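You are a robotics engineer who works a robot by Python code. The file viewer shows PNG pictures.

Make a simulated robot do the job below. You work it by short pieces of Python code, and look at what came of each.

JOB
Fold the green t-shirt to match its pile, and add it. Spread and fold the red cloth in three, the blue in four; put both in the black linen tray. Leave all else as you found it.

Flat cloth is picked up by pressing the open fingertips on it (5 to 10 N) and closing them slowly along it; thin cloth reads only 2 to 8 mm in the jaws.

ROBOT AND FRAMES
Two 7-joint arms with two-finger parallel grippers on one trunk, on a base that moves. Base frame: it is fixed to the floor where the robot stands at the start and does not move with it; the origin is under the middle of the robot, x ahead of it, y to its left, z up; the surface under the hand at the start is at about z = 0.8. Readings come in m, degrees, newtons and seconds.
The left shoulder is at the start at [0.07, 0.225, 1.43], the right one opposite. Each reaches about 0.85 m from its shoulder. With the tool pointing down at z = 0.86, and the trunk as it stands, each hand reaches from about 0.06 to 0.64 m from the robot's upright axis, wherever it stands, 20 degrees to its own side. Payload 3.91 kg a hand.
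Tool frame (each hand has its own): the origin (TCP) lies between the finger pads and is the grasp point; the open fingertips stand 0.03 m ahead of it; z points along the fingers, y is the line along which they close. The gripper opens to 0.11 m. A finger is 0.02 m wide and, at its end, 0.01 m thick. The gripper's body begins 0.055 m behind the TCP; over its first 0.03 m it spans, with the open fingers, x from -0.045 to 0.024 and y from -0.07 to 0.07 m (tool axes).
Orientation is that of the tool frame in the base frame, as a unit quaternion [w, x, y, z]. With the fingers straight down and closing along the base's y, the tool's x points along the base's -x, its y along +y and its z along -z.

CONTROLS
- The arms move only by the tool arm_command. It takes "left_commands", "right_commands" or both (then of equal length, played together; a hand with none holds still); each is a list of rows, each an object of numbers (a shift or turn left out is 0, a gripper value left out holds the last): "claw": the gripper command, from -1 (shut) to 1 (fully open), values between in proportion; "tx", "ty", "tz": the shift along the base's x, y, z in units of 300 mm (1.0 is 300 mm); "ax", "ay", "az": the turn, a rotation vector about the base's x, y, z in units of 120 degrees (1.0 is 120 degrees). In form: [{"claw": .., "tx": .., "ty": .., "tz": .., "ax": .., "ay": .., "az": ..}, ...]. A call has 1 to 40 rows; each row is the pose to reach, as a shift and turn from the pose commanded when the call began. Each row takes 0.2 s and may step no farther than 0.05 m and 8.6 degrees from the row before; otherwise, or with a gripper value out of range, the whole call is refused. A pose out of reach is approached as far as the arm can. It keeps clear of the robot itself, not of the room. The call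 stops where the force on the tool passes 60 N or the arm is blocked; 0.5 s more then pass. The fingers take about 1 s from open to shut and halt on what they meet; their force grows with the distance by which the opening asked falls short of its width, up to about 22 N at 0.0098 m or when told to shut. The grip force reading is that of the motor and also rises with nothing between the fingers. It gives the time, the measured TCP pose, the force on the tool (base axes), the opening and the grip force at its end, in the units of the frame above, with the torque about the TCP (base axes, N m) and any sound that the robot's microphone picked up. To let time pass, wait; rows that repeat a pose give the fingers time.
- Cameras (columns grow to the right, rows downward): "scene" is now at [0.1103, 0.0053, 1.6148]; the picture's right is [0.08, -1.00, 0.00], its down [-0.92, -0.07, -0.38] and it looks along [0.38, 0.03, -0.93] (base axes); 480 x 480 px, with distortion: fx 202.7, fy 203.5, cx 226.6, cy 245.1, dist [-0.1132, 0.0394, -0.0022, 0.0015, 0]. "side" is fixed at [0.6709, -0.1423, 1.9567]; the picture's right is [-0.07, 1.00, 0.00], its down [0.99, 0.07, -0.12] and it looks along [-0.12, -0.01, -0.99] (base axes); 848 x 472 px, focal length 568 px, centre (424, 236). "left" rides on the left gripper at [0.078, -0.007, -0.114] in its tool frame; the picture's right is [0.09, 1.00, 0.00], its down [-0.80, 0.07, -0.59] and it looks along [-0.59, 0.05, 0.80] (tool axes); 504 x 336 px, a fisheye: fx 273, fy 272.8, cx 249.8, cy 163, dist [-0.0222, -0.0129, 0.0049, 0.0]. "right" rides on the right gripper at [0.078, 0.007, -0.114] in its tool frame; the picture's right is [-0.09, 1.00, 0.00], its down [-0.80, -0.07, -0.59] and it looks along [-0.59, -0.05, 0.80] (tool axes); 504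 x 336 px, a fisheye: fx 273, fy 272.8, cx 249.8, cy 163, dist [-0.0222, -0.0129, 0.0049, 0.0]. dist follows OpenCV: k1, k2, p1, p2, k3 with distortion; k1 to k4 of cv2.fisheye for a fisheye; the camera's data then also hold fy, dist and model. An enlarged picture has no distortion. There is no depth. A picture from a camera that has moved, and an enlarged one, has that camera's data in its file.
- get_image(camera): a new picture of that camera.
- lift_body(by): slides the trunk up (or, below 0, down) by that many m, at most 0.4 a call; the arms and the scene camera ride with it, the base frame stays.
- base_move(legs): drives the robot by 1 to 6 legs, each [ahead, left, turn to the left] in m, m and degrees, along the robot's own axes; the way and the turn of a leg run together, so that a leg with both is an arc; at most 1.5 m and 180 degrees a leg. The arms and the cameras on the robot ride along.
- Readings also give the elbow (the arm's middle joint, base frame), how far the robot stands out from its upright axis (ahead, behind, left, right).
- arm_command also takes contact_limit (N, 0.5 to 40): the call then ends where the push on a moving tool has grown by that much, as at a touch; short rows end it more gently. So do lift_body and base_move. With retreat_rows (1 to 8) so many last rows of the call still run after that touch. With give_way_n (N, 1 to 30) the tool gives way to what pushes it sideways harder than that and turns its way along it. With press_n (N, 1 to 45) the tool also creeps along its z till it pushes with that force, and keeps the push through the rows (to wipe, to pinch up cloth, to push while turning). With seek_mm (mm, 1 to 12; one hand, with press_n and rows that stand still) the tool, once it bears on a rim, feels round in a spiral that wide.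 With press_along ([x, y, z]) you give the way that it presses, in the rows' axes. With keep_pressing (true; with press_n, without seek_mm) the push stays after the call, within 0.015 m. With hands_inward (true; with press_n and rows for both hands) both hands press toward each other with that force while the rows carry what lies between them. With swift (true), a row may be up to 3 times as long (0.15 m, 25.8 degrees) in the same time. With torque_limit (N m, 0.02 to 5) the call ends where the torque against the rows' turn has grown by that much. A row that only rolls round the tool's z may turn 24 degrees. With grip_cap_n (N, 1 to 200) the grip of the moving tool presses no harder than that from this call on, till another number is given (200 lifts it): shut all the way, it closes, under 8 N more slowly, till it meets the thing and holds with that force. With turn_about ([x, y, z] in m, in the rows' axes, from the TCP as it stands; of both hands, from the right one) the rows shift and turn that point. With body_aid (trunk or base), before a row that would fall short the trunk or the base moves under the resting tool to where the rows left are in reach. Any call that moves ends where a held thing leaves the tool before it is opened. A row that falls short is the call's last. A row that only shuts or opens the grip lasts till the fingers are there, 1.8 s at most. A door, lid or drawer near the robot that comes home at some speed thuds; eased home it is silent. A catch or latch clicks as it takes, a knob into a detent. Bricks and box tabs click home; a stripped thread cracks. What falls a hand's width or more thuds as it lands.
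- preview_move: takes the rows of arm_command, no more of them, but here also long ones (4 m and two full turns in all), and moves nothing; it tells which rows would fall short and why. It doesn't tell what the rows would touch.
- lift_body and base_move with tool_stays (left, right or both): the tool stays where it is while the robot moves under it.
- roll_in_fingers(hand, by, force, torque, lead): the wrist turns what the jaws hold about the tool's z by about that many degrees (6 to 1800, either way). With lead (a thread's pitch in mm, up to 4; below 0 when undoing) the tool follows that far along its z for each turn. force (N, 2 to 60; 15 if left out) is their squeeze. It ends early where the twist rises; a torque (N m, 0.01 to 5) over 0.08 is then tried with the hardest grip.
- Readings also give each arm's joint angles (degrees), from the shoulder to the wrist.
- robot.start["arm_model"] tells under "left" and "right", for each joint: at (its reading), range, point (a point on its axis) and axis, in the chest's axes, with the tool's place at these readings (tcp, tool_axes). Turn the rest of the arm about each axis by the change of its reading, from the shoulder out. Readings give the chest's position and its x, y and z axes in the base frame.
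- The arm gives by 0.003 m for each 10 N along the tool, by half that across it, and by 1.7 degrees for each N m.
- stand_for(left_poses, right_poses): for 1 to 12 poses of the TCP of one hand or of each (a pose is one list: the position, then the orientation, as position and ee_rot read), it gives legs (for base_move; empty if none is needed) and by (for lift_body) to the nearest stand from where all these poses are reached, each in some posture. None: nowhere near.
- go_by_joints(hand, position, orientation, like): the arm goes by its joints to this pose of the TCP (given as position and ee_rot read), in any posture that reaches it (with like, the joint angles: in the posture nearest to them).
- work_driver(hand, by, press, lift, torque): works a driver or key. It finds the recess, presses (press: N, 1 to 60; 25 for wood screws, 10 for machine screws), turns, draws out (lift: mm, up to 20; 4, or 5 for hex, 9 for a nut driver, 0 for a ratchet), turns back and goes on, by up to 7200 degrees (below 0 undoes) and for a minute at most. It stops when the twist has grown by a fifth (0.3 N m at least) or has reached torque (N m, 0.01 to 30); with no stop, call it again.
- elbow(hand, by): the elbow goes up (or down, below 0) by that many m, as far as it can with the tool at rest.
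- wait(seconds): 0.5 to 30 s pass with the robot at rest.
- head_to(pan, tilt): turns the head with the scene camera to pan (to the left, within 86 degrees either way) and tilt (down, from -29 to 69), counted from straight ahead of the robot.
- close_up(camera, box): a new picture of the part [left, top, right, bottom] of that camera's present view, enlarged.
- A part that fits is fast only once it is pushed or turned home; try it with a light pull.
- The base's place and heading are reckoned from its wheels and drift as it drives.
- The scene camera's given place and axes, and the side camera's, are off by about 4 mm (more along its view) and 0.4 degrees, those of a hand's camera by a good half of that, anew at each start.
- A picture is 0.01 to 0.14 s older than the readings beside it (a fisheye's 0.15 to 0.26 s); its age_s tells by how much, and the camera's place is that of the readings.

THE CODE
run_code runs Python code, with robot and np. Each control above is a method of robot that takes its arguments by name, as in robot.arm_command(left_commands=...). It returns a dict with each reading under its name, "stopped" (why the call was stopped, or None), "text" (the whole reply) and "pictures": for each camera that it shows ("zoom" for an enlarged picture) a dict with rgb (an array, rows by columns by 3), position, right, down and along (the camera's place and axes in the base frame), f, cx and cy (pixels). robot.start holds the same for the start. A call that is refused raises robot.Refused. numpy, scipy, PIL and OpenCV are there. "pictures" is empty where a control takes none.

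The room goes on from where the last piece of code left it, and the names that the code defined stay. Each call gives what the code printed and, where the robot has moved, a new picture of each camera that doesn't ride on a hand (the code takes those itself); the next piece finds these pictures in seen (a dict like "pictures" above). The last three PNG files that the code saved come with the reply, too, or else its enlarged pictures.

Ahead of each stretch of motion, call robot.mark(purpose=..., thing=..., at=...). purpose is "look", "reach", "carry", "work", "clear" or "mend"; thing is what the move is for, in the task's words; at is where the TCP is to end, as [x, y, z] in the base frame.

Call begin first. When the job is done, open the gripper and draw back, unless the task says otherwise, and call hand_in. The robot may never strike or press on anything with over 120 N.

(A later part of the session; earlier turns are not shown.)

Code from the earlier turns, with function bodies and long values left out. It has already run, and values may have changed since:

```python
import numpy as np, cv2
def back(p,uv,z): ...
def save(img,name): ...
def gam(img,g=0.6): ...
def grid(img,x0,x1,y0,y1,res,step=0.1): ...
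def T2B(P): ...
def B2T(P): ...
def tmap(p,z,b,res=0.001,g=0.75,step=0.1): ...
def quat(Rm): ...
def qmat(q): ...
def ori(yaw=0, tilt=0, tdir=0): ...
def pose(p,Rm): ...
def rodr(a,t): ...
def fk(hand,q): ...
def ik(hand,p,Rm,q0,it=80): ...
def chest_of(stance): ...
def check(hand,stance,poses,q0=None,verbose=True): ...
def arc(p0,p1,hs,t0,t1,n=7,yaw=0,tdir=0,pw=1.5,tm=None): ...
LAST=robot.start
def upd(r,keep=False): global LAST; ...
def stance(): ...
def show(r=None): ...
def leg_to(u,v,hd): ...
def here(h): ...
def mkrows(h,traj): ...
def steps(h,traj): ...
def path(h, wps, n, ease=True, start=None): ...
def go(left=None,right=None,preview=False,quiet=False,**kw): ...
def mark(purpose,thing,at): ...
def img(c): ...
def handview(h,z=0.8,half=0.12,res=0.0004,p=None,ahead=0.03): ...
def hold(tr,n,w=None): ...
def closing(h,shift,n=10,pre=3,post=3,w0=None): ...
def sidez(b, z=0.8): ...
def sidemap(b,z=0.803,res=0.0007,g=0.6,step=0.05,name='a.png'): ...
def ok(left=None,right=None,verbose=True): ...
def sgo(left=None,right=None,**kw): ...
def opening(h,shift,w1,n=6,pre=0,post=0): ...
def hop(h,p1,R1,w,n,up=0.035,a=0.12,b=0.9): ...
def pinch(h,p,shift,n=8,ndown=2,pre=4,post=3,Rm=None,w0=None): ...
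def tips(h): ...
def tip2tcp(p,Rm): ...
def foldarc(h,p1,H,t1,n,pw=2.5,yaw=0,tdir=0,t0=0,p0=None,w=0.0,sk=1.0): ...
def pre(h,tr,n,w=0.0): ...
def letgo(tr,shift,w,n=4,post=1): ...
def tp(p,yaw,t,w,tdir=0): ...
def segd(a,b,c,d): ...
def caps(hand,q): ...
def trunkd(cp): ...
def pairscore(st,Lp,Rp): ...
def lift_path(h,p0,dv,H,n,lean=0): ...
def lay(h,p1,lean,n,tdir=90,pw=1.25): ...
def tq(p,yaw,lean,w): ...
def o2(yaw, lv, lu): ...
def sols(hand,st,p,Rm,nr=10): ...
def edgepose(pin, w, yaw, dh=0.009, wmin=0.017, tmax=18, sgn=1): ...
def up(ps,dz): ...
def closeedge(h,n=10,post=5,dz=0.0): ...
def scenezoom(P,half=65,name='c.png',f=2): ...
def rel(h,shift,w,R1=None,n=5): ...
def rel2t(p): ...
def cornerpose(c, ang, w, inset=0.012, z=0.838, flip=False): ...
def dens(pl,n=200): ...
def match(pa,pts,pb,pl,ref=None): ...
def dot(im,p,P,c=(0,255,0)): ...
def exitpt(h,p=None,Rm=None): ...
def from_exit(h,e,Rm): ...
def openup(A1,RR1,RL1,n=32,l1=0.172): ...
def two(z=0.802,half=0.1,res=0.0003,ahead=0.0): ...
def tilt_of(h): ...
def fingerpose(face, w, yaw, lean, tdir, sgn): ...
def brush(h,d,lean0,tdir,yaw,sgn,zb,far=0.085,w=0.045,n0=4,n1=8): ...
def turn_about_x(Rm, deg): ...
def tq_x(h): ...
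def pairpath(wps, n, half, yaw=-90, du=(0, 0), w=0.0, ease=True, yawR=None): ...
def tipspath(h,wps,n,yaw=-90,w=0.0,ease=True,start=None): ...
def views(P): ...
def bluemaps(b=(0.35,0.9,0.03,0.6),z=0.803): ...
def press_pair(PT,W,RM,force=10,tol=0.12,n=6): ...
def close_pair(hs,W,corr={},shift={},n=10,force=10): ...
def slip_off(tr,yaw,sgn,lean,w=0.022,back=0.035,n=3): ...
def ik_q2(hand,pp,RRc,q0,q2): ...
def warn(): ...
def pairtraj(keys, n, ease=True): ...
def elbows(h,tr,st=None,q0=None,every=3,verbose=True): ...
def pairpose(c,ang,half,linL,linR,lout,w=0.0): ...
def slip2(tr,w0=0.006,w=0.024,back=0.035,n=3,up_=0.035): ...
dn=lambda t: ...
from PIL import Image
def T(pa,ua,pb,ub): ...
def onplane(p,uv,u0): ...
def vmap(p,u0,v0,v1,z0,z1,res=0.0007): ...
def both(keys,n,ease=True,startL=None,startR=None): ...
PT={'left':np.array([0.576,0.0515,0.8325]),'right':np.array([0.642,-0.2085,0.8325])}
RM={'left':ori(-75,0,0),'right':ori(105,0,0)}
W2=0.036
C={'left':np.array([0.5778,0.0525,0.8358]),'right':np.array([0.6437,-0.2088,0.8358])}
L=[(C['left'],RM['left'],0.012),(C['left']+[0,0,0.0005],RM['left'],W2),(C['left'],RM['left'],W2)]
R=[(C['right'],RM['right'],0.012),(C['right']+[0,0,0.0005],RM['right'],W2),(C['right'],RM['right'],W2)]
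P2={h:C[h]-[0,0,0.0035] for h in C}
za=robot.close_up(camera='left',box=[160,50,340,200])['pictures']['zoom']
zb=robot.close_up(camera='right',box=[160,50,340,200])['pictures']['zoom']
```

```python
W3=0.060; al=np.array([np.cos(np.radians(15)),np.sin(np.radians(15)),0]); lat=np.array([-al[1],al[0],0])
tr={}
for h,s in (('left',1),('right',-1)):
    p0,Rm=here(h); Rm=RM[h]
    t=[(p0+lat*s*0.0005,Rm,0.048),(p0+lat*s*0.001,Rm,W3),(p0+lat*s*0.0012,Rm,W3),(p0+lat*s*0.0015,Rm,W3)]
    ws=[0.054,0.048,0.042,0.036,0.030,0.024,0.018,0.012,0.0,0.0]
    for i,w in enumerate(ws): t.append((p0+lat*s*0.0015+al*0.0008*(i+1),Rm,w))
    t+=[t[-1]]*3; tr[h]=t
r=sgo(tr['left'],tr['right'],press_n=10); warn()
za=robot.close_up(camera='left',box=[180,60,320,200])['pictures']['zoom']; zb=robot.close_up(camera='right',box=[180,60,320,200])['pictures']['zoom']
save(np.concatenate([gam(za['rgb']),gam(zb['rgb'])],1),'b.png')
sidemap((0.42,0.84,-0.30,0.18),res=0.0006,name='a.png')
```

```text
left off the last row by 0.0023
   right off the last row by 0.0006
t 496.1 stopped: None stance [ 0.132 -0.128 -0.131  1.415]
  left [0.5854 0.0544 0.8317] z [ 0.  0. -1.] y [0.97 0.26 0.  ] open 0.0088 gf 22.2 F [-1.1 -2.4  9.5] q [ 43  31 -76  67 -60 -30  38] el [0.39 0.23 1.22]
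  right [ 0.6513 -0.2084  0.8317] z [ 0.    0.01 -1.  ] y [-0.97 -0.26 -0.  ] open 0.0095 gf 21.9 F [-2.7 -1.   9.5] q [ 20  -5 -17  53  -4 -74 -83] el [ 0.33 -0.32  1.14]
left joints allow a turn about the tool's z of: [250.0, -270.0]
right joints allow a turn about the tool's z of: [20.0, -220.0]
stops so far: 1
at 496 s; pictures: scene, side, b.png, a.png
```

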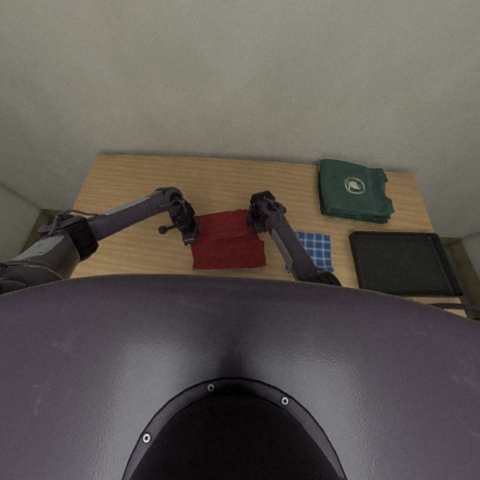

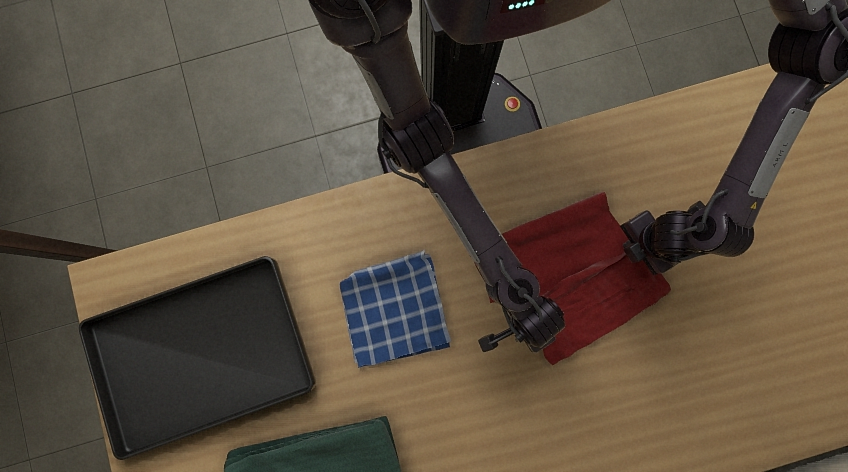

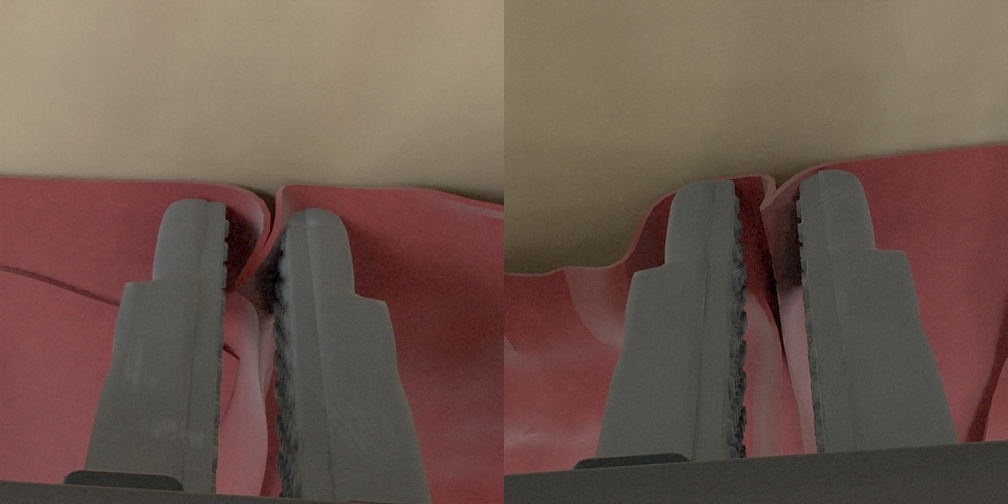

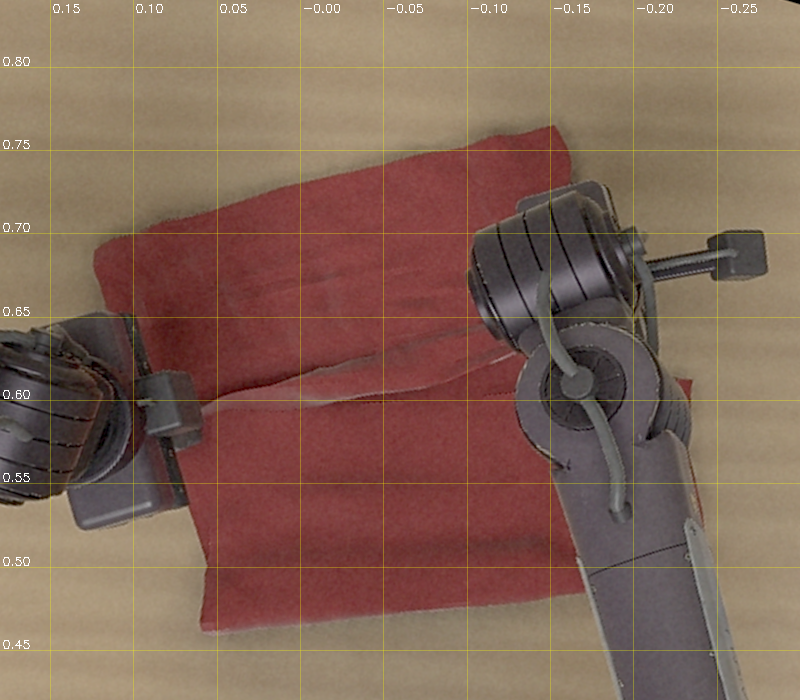

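```python
tl,trr=tips('left'),tips('right'); c0=(tl+trr)/2; half=np.linalg.norm((tl-trr)[:2])/2; ang0=np.degrees(np.arctan2((tl-trr)[1],(tl-trr)[0])); print(c0,half,ang0)
k0=(c0[0],c0[1],c0[2],ang0,half,0,0,0)
k1=(0.600,-0.090,0.935,100,half,0,0,9)
k2=(0.585,-0.135,1.175,90,half,0,0,34)
L,R=pairtraj([k0,(c0[0]-0.001,c0[1],0.83,ang0,half,0,0,1),k1],8)
L2,R2=pairtraj([k1,(0.59,-0.11,1.06,94,half,0,0,21),k2],11)
print(ok(L+L2,R+R2),elbows('left',L+L2,verbose=False),elbows('right',R+R2,verbose=False))
mark('work','red cloth: lift it by the one-third fold',(0.57,-0.135,1.2))
r=sgo(L,R); warn()
pl=img('left'); pr=img('right')
a=np.concatenate([gam(pl['rgb']),gam(pr['rgb'])],axis=1)
Image.fromarray(a).resize((a.shape[1]*3//2,a.shape[0]*3//2),Image.LANCZOS).save('b.png')
z=robot.close_up(camera='scene',box=[165,180,295,280])['pictures']['zoom']; save(gam(z['rgb'],0.7),'a.png')
```

```text
[ 0.6183 -0.0769  0.8017] 0.1353544249458326 104.09109842887713
True (np.float64(0.15817692165257016), array([ 105.5629,   41.8913, -102.4248,  132.8643,  -81.    ,  -26.7642,
         90.4826])) (np.float64(0.07493301454401065), array([   2.89  ,   14.5104,  -21.6307,  137.5735,    2.522 , -103.6308,
        -66.7411]))
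   left off the last row by 0.0047
   right off the last row by 0.004
t 498.2 stopped: None stance [ 0.132 -0.128 -0.131  1.415]
  left [0.5724 0.0455 0.9605] z [ 0.15  0.   -0.99] y [0.97 0.17 0.15] open 0.0028 gf 9.7 F [ 1.1 -0.1 -1. ] q [ 46  43 -70  99 -74 -39  54] el [0.38 0.29 1.26]
  right [ 0.619  -0.223   0.9606] z [ 0.15 -0.   -0.99] y [-0.97 -0.17 -0.15] open 0.0032 gf 8.2 F [-0.5 -0.7  0.3] q [  5   1 -20  94  -3 -90 -76] el [ 0.25 -0.35  1.12]
left joints allow a turn about the tool's z of: [240.0, -120.0]
right joints allow a turn about the tool's z of: [170.0, -170.0]
stops so far: 1
at 499 s; pictures: scene, side, b.png, a.png
```

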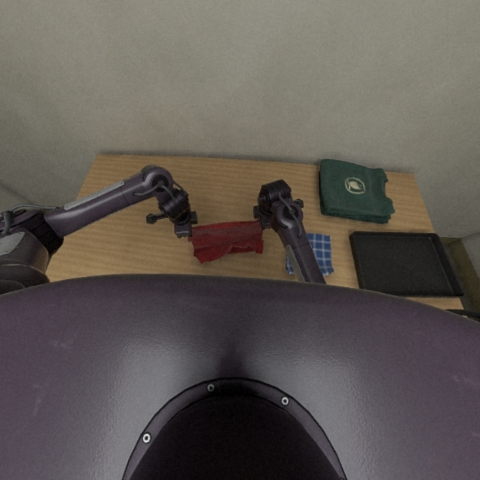

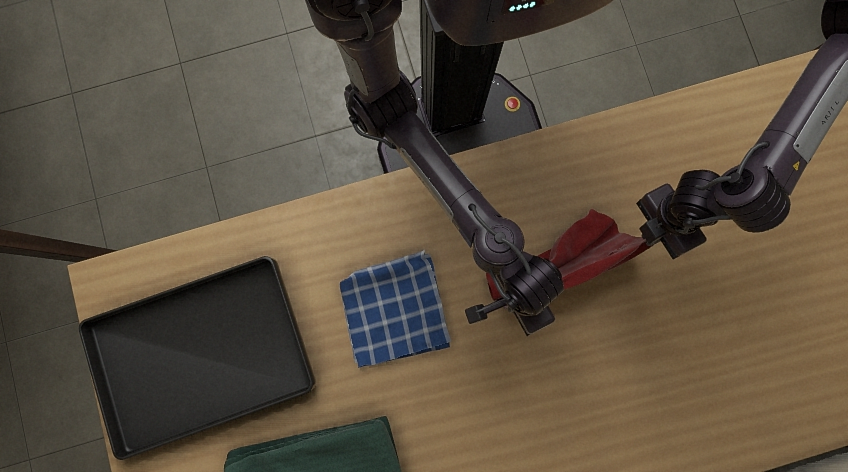

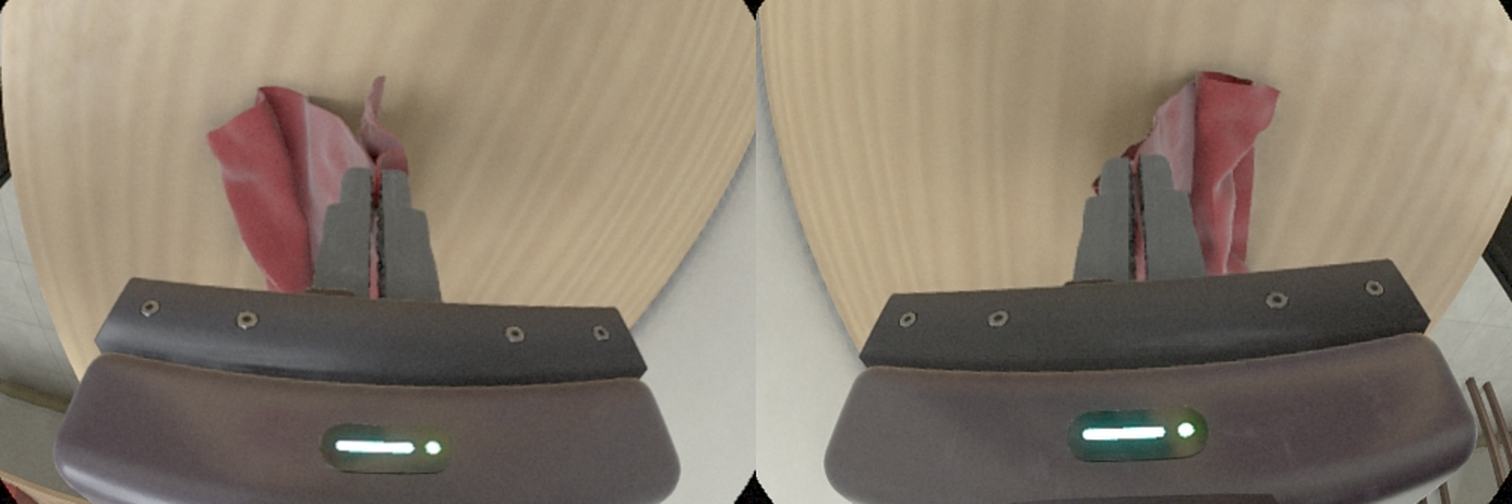

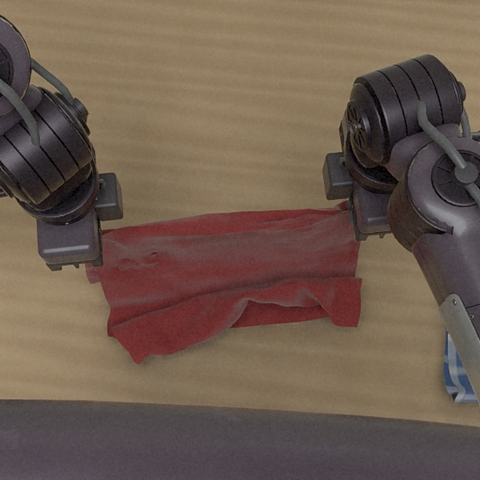

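```python
r=sgo(L2,R2); warn()
pl=img('left'); pr=img('right')
pzs=robot.close_up(camera='scene',box=[165,160,315,265])['pictures']['zoom']
save(vmap(pzs,0.575,-0.35,0.12,0.8,1.25,0.0006),'a.png')
a=np.concatenate([gam(pl['rgb']),gam(pr['rgb'])],axis=1)
Image.fromarray(a).resize((a.shape[1]*3//2,a.shape[0]*3//2),Image.LANCZOS).save('b.png')
pzd=robot.close_up(camera='side',box=[460,200,720,330])['pictures']['zoom']; save(gam(pzd['rgb'],0.6),'c.png')
```

```text
t 503.7 stopped: None stance [ 0.132 -0.128 -0.131  1.415]
  left [ 0.5665 -0.0001  1.2001] z [ 0.56 -0.   -0.83] y [0.83 0.   0.56] open 0.0028 gf 9.6 F [ 0.3 -0.9 -0.8] q [ 111   40 -107  135  -79  -25   95] el [0.43 0.28 1.5 ]
  right [ 0.5674 -0.2699  1.2006] z [ 0.56 -0.   -0.83] y [-0.83  0.   -0.56] open 0.0032 gf 8.6 F [-0.8 -2.4 -1. ] q [   1   16  -22  140    3 -104  -66] el [ 0.23 -0.43  1.12]
left joints allow a turn about the tool's z of: [270.0, -80.0]
right joints allow a turn about the tool's z of: [30.0, -120.0]
stops so far: 1
at 505 s; pictures: scene, side, a.png, b.png, c.png
```

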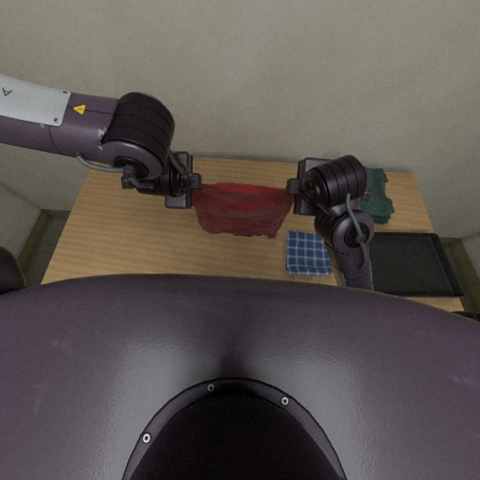

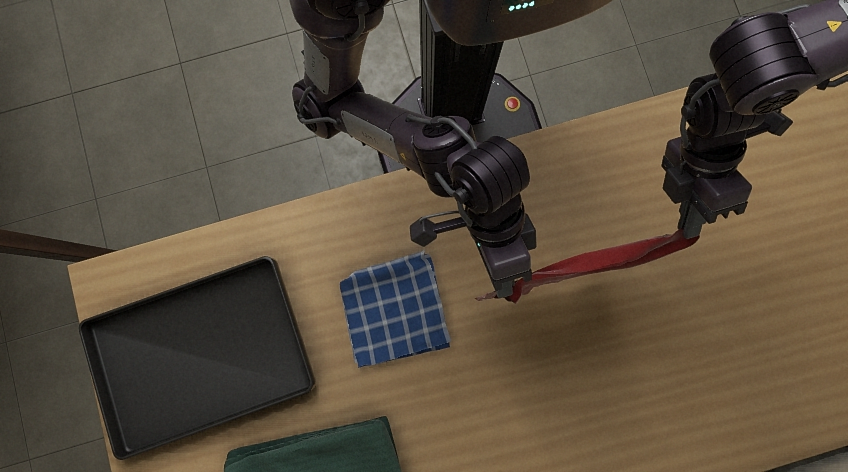

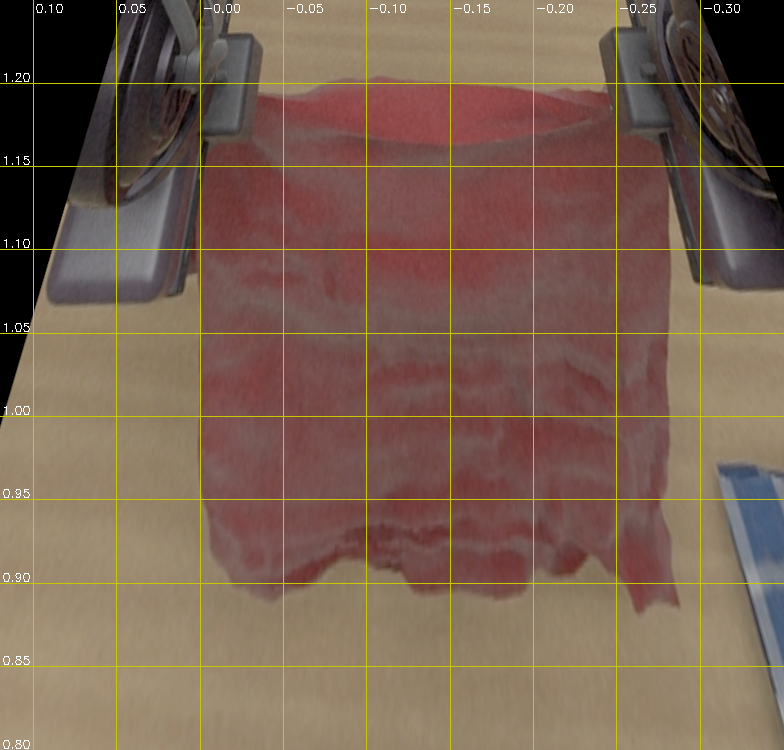

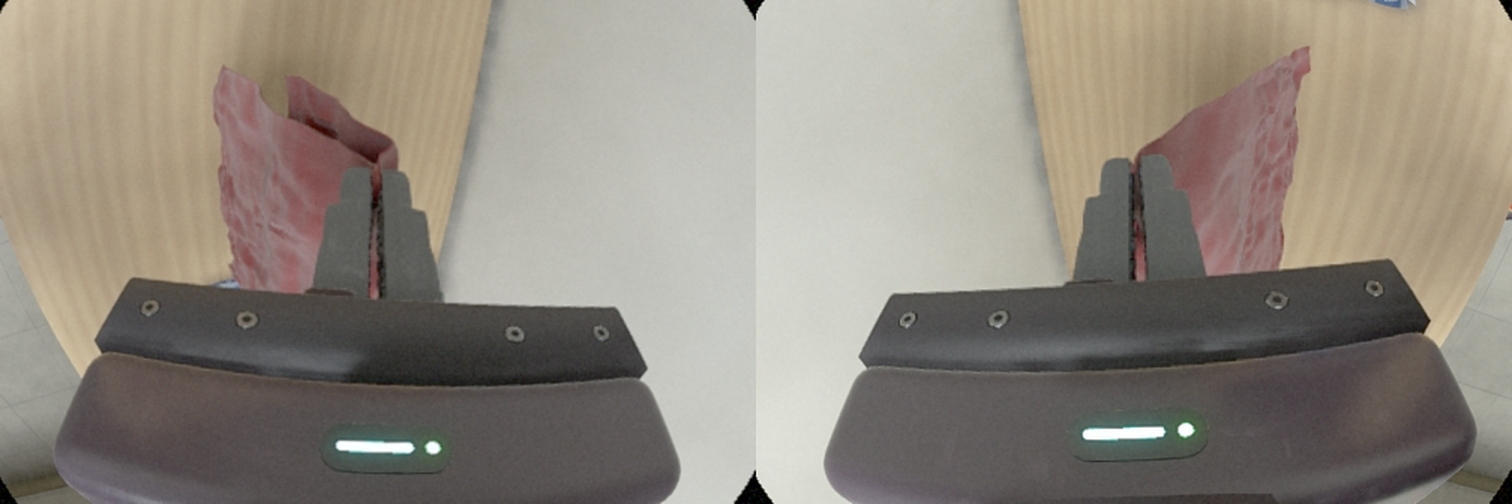

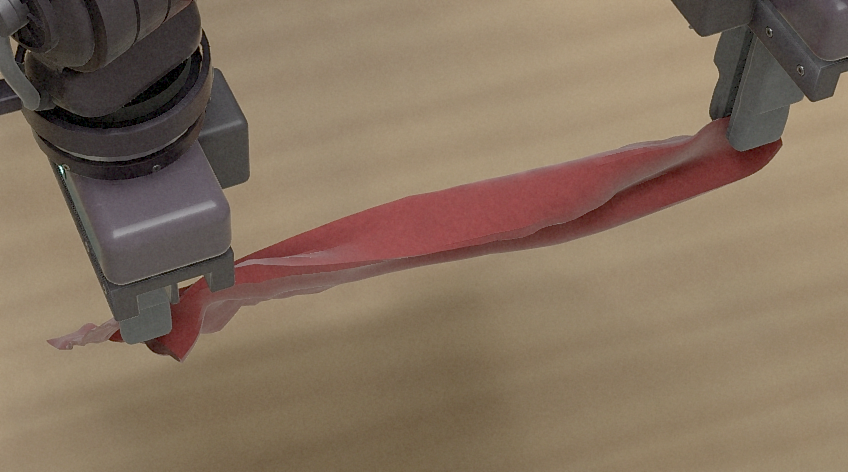

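```python
b=(0.34,0.76,-1.08,-0.56)
ps=sidez(b,0.84); A=tmap(ps,0.84,b,0.0006,0.4,0.02); B=tmap(ps,0.804,b,0.0006,0.4,0.02)
save(A,'a.png'); save(B,'b.png')
pz=robot.close_up(camera='scene',box=[330,200,480,330])['pictures']['zoom']; save(tmap(pz,0.84,b,0.0006,0.4,0.02),'c.png')
```

```text
at 506 s; pictures: a.png, b.png, c.png
```

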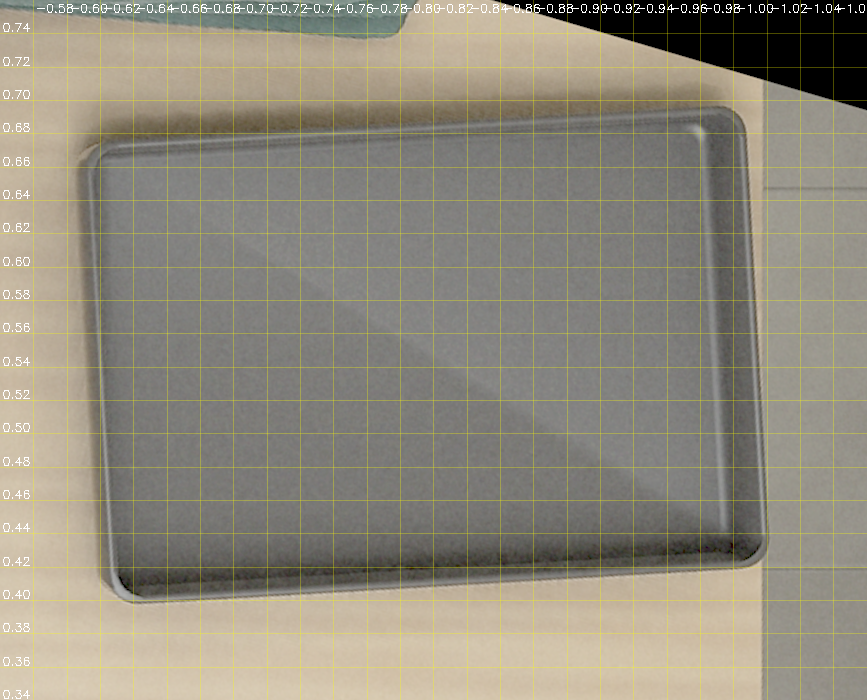

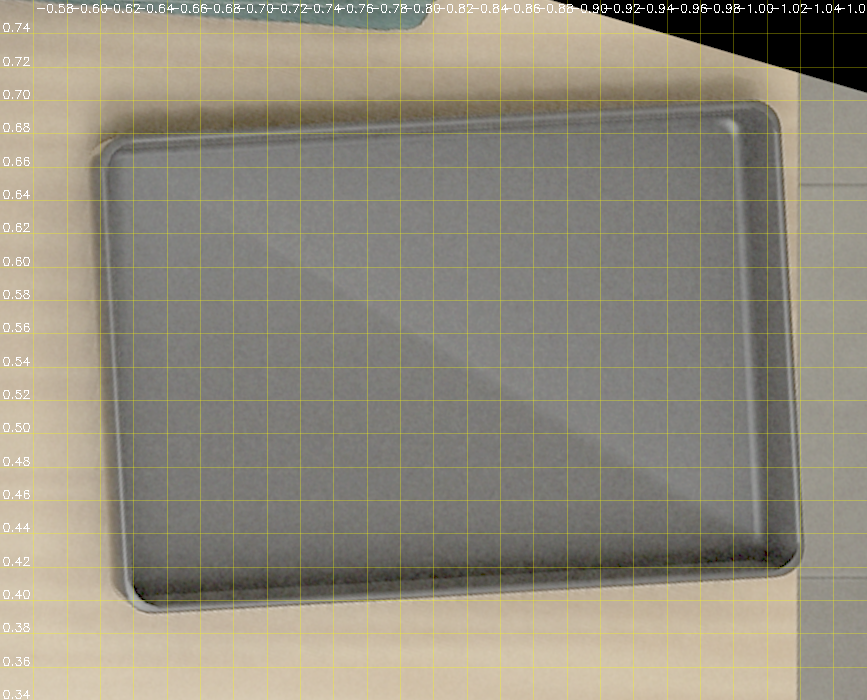

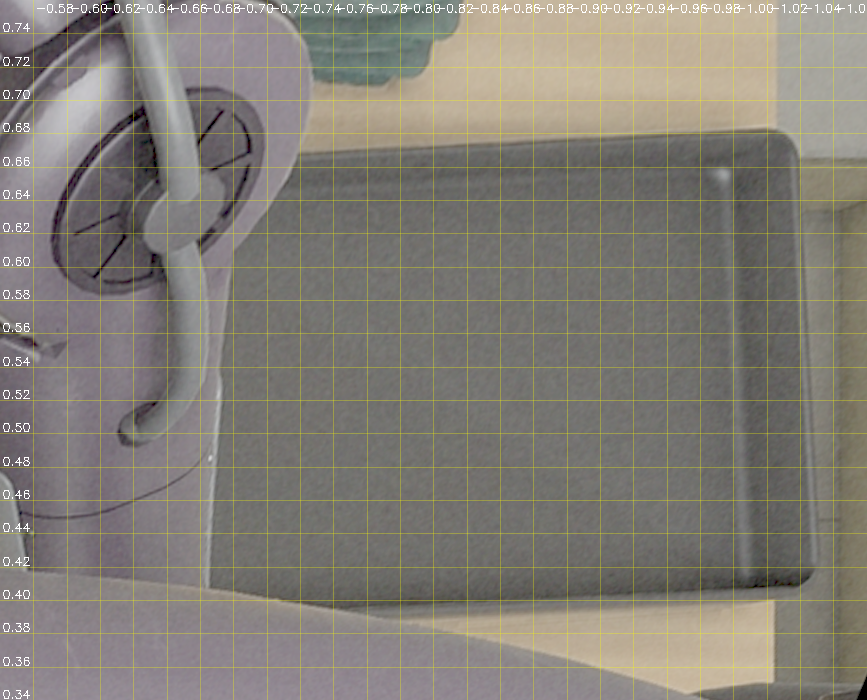

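```python
ps=img('side'); save(tmap(ps,0.0,(-0.5,0.6,-1.6,0.2),0.002,0.6,0.1),'a.png')
psc=img('scene'); print(B2T(back(psc,np.array([447.,238.]),0.0)), B2T(back(psc,np.array([470.,300.]),0.0)))
print(leg_to(0.03,-0.842,3.3))
```

```text
[ 1.1167 -2.1253  0.    ] [ 0.5554 -2.1005  0.    ]
[-0.12146809525241808, -0.711165933176077, 3.431440911241807]
at 506 s; pictures: a.png
```

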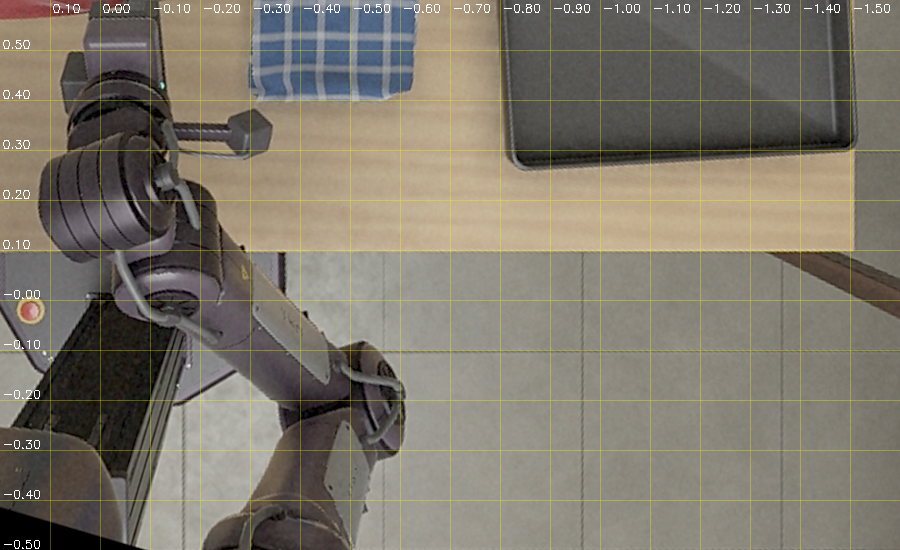

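```python
pa=robot.close_up(camera='scene',box=[380,240,480,340])['pictures']['zoom']; save(np.array(Image.fromarray(gam(pa['rgb'],0.5)).resize((800,800),Image.LANCZOS)),'a.png')
pb=robot.close_up(camera='side',box=[0,150,220,330])['pictures']['zoom']; save(gam(pb['rgb'],0.5),'b.png')
pl=img('left'); pr=img('right')
a=np.concatenate([gam(pl['rgb'],0.5),gam(pr['rgb'],0.5)],axis=1)
Image.fromarray(a).resize((a.shape[1]*3//2,a.shape[0]*3//2),Image.LANCZOS).save('c.png')
print(B2T(ps['position']),B2T(psc['position']))
```

```text
[ 0.5809 -0.3645  1.9567] [ 0.2485 -0.1212  1.6001]
at 506 s; pictures: a.png, b.png, c.png
```

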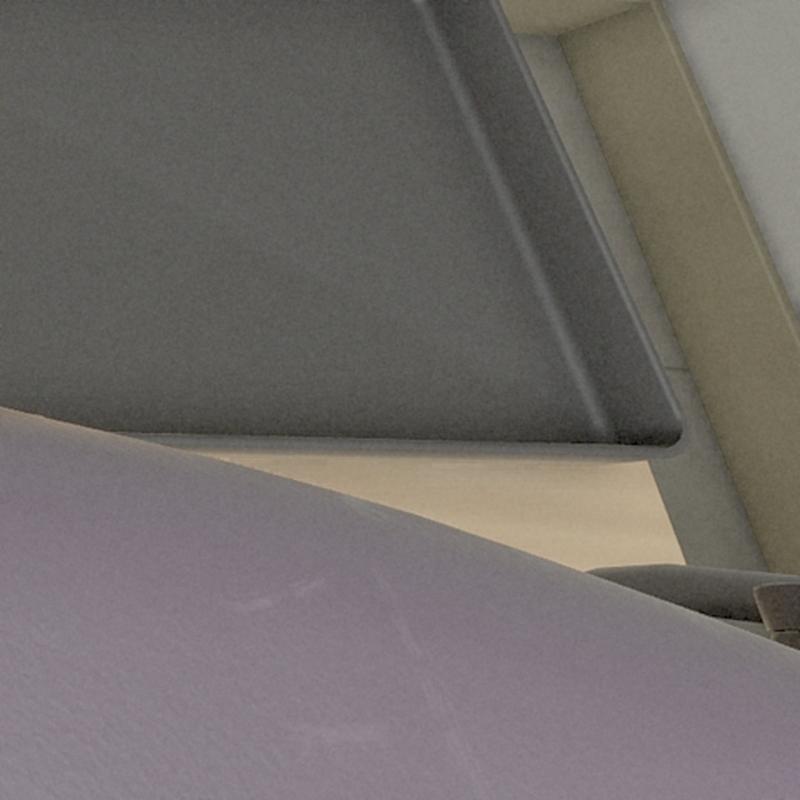

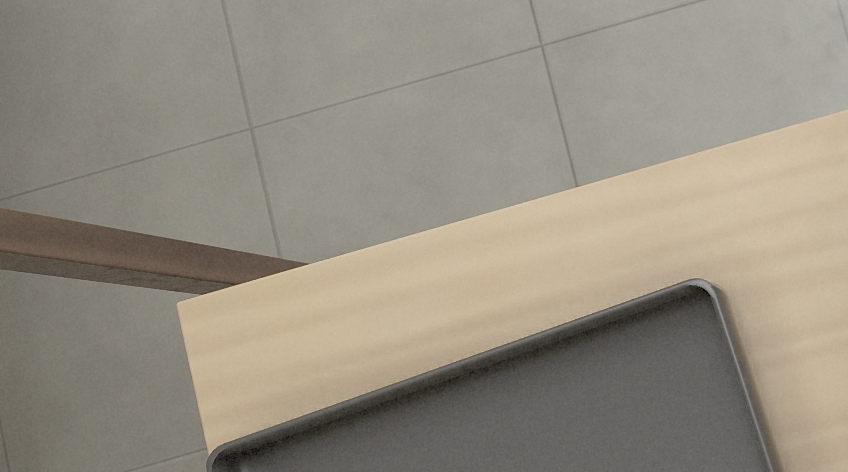

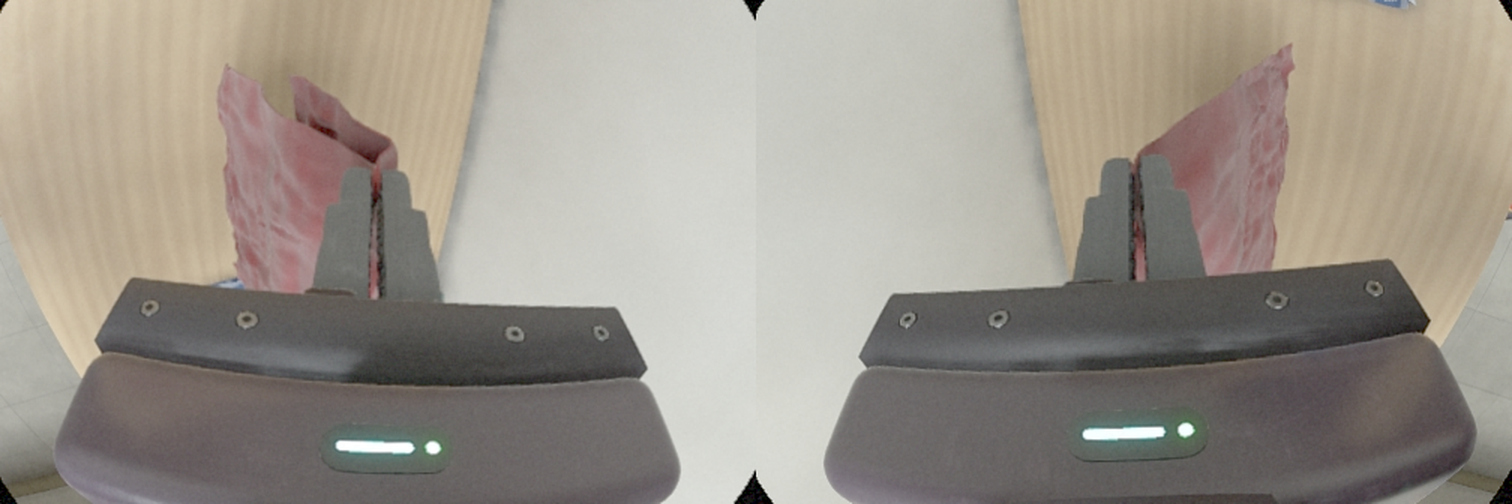

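```python
mark('look','the upright beside the table, before driving',here('right')[0])
r=robot.head_to(pan=-75,tilt=45); upd(r,keep=True)
psc=img('scene'); save(np.array(Image.fromarray(gam(psc['rgb'],0.6)).resize((960,960),Image.LANCZOS)),'a.png')
print(B2T(psc['position']))
```

```text
[ 0.212  -0.205   1.6281]
at 508 s; pictures: scene, side, a.png
```

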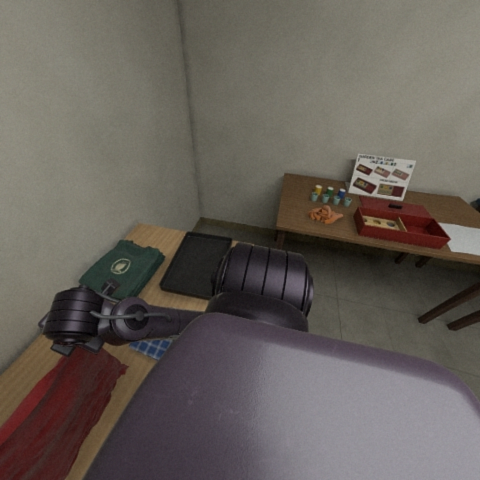

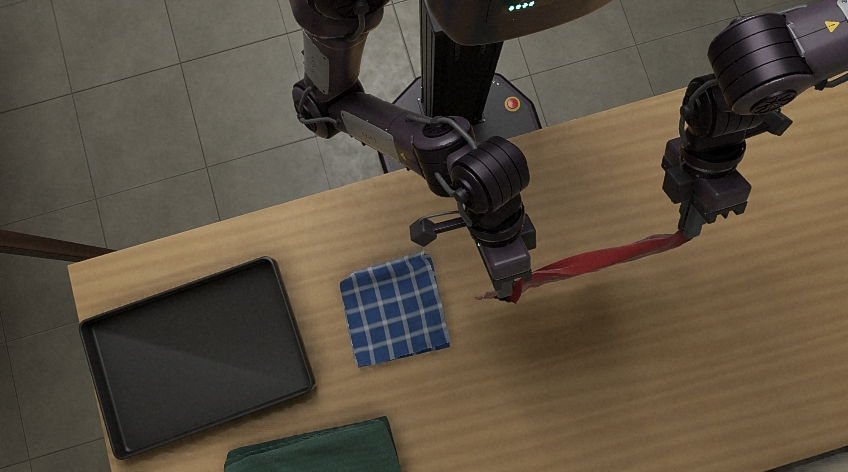

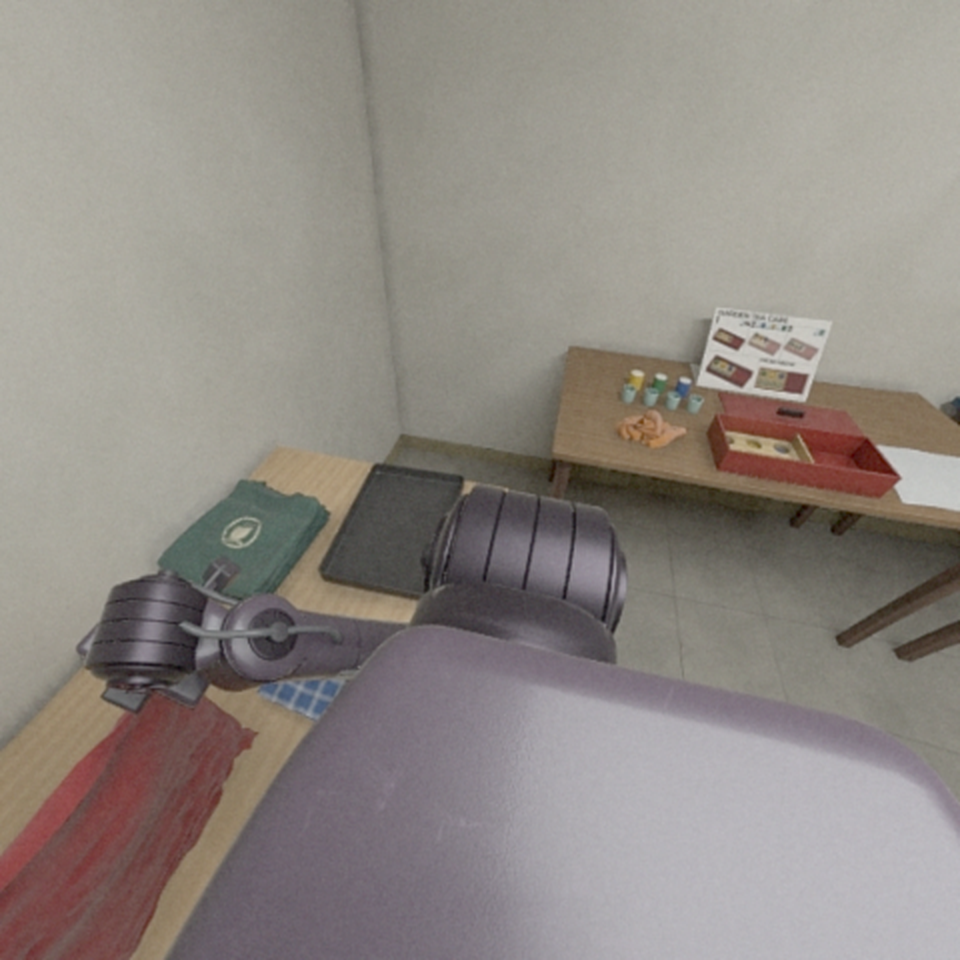

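```python
for z in (0.72,0.76,0.8):
    print(z,[B2T(back(psc,np.array(q,float)/2,z)).round(3) for q in ((553,453),(958,520),(570,348))])
print([B2T(back(psc,np.array(q,float)/2,0)).round(3) for q in ((843,645),(903,658),(800,526))])
# leg: radial lines from the two cameras
a=B2T(back(ps,np.array([0.,241.]),0.0)); o=B2T(ps['position']); b=B2T(back(psc,np.array([561,485.])/2,0.0)); o2=B2T(psc['position'])
A=np.stack([(a-o)[:2],-(b-o2)[:2]],1); t=np.linalg.solve(A,(o2-o)[:2]); print(o[:2]+t[0]*(a-o)[:2])
print(LAST['stands out'])
```

```text
0.72 [array([ 0.153, -1.349,  0.72 ]), array([-1.132, -1.362,  0.72 ]), array([ 0.138, -2.2  ,  0.72 ])]
0.76 [array([ 0.155, -1.298,  0.76 ]), array([-1.073, -1.311,  0.76 ]), array([ 0.141, -2.112,  0.76 ])]
0.8 [array([ 0.158, -1.248,  0.8  ]), array([-1.013, -1.26 ,  0.8  ]), array([ 0.144, -2.024,  0.8  ])]
[array([-1.26 , -1.293, -0.   ]), array([-1.48 , -1.294,  0.   ]), array([-1.304, -2.001,  0.   ])]
[ 0.0915 -1.413 ]
[0.46, 0.26, 0.47, 0.37]
at 508 s; pictures: none, as the robot has not moved
```

```python
leg=leg_to(0.03,-0.835,3.3); print(leg)
mark('carry','red cloth to the black linen tray',(0.465,-0.817,1.2))
r=robot.head_to(pan=0,tilt=67); upd(r,keep=True)
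r=robot.base_move(legs=[leg]); upd(r); show(r); warn()
print(tips('left'),tips('right'))
b=(0.34,0.76,-1.08,-0.56)
pz=robot.close_up(camera='scene',box=[140,150,320,290])['pictures']['zoom']; save(gam(pz['rgb'],0.5),'a.png')
pl=img('left'); pr=img('right')
A=tmap(pl,0.84,(0.34,0.76,-0.84,-0.56),0.0007,0.5,0.02); B=tmap(pr,0.84,(0.34,0.76,-1.08,-0.80),0.0007,0.5,0.02)
n=min(len(A),len(B)); save(np.concatenate([A[:n],B[:n]],1),'b.png')
save(tmap(pz,0.84,b,0.0006,0.4,0.02),'c.png')
```

```text
[-0.12127453472947534, -0.7041675631464197, 3.431440911241807]
t 514.3 stopped: None stance [ 0.043 -0.82   3.669  1.415]
  left [ 0.4649 -0.6679  1.2008] z [ 0.56  0.04 -0.83] y [0.82 0.06 0.56] open 0.0028 gf 9.7 F [ 0.4 -2.2 -0.2] q [ 111   40 -107  135  -79  -25   95] el [ 0.32 -0.4   1.5 ]
  right [ 0.4836 -0.9372  1.2005] z [ 0.56  0.04 -0.83] y [-0.83 -0.06 -0.56] open 0.0032 gf 8.0 F [ 1.1 -1.5 -1.6] q [   1   16  -22  140    3 -104  -66] el [ 0.16 -1.11  1.12]
[ 0.4818 -0.6668  1.176 ] [ 0.5004 -0.9361  1.1757]
at 515 s; pictures: scene, side, a.png, b.png, c.png
```

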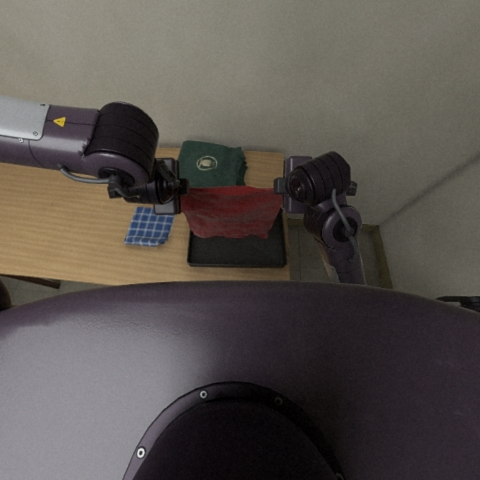

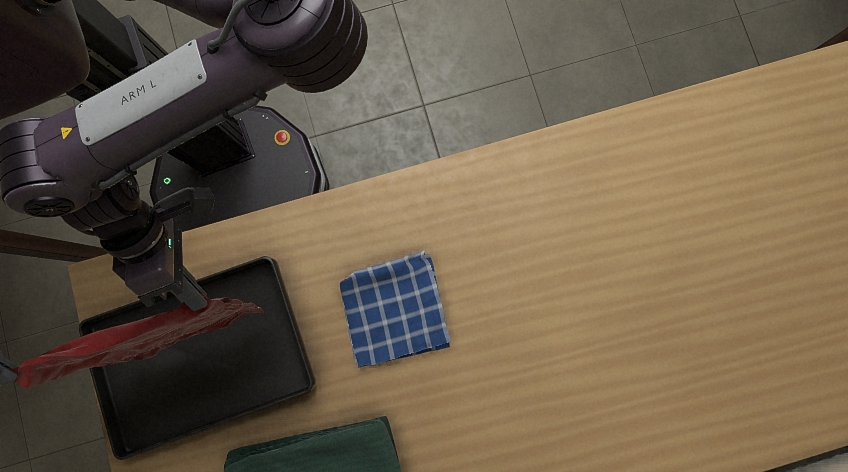

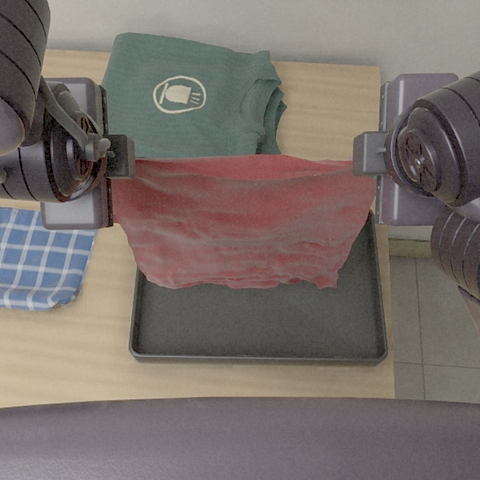

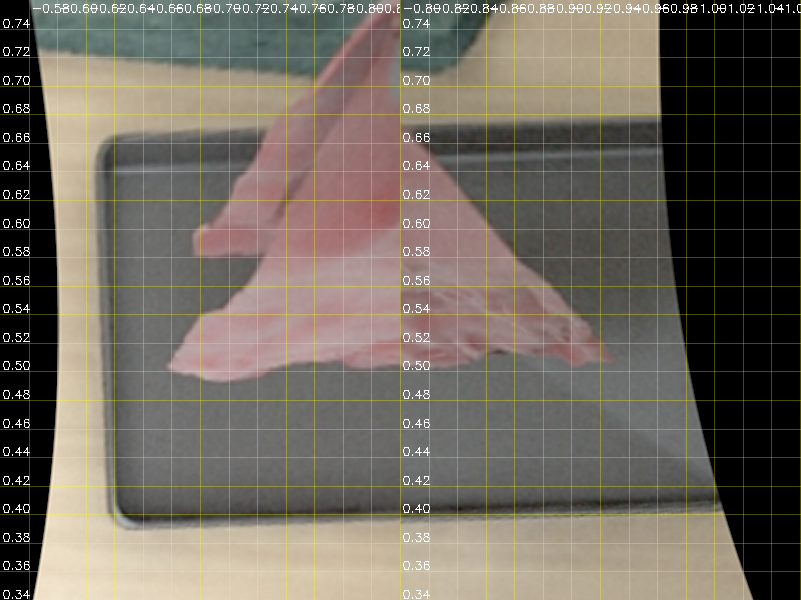

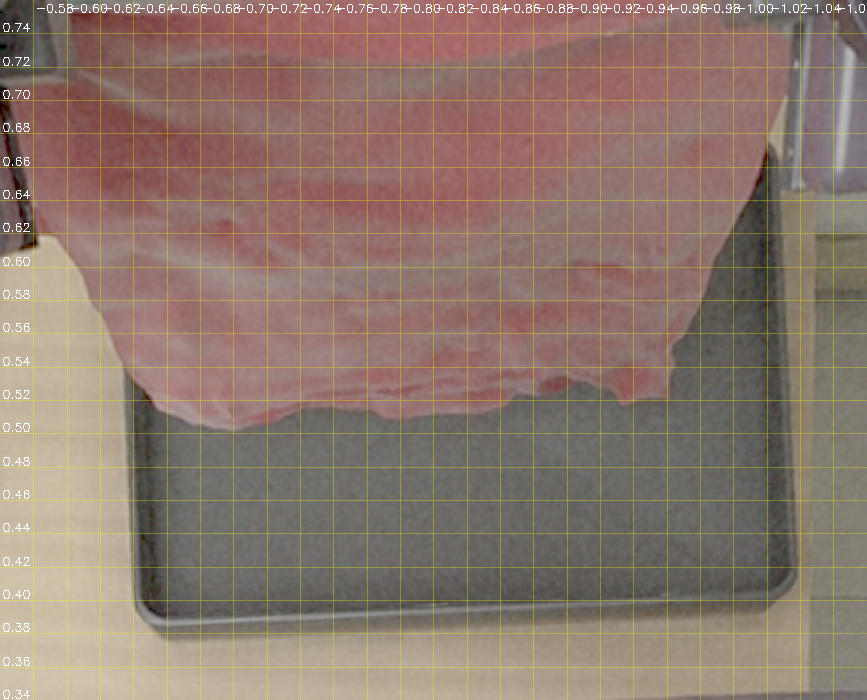

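```python
TC=np.array([0.535,-0.812]); TA=np.radians(2.7); ta=np.array([np.cos(TA),np.sin(TA)]); tlat=np.array([-ta[1],ta[0]])
def tk(a,z,lean,l=0.0,hf=None,ang=92.7):
    p=TC+ta*a+tlat*l; return (p[0],p[1],z,ang,half if hf is None else hf,0,0,lean)
tl,trr=tips('left'),tips('right'); c0=(tl+trr)/2; half=np.linalg.norm((tl-trr)[:2])/2; ang0=np.degrees(np.arctan2((tl-trr)[1],(tl-trr)[0])); print(c0,half,ang0,(c0[:2]-TC)@ta,(c0[:2]-TC)@tlat)
k0=(c0[0],c0[1],c0[2],ang0,half,0,0,34)
La,Ra=pairtraj([k0,tk(-0.062,1.135,29),tk(-0.067,1.097,25)],6)
kend=tk(0.082,0.942,16)
Lb,Rb=pairtraj([tk(-0.067,1.097,25),tk(-0.048,1.072,23),tk(0.015,1.008,19),kend],13)
L=La+[La[-1]]+Lb; R=Ra+[Ra[-1]]+Rb
print(ok(L,R),elbows('left',L,verbose=False),elbows('right',R,verbose=True))
```

```text
[ 0.4911 -0.8014  1.1758] 0.13498315407911496 93.95453354974622 -0.04338745376402856 0.012645129593883574
right 2 [  -4.   17.  -21.  139.    3. -103.  -66.] [ 0.068 -0.308 -0.289] 0.133 0.0
right 5 [  -7.   16.  -20.  135.    4. -100.  -68.] [ 0.05  -0.302 -0.29 ] 0.13 0.0
right 8 [ -6.  14. -19. 130.   4. -98. -70.] [ 0.055 -0.291 -0.293] 0.125 0.0
right 11 [ -2.   9. -17. 119.   4. -95. -74.] [ 0.077 -0.268 -0.297] 0.115 0.0
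right 14 [  4.   5. -15. 104.   3. -90. -77.] [ 0.11  -0.246 -0.297] 0.105 0.0
right 17 [ 11.   2. -13.  90.   2. -84. -78.] [ 0.142 -0.233 -0.291] 0.099 0.0
right 19 [ 14.   1. -12.  84.   2. -82. -78.] [ 0.158 -0.228 -0.287] 0.097 0.0
True (np.float64(0.1497628523266298), array([  83.3696,   20.7748, -118.1539,   75.3039,  -49.1708,  -11.2825,
         54.6437])) (np.float64(0.09681364134713585), array([ 13.6253,   1.2844, -12.2889,  83.9728,   1.5842, -81.7154,
       -78.427 ]))
at 515 s; pictures: scene, side
```

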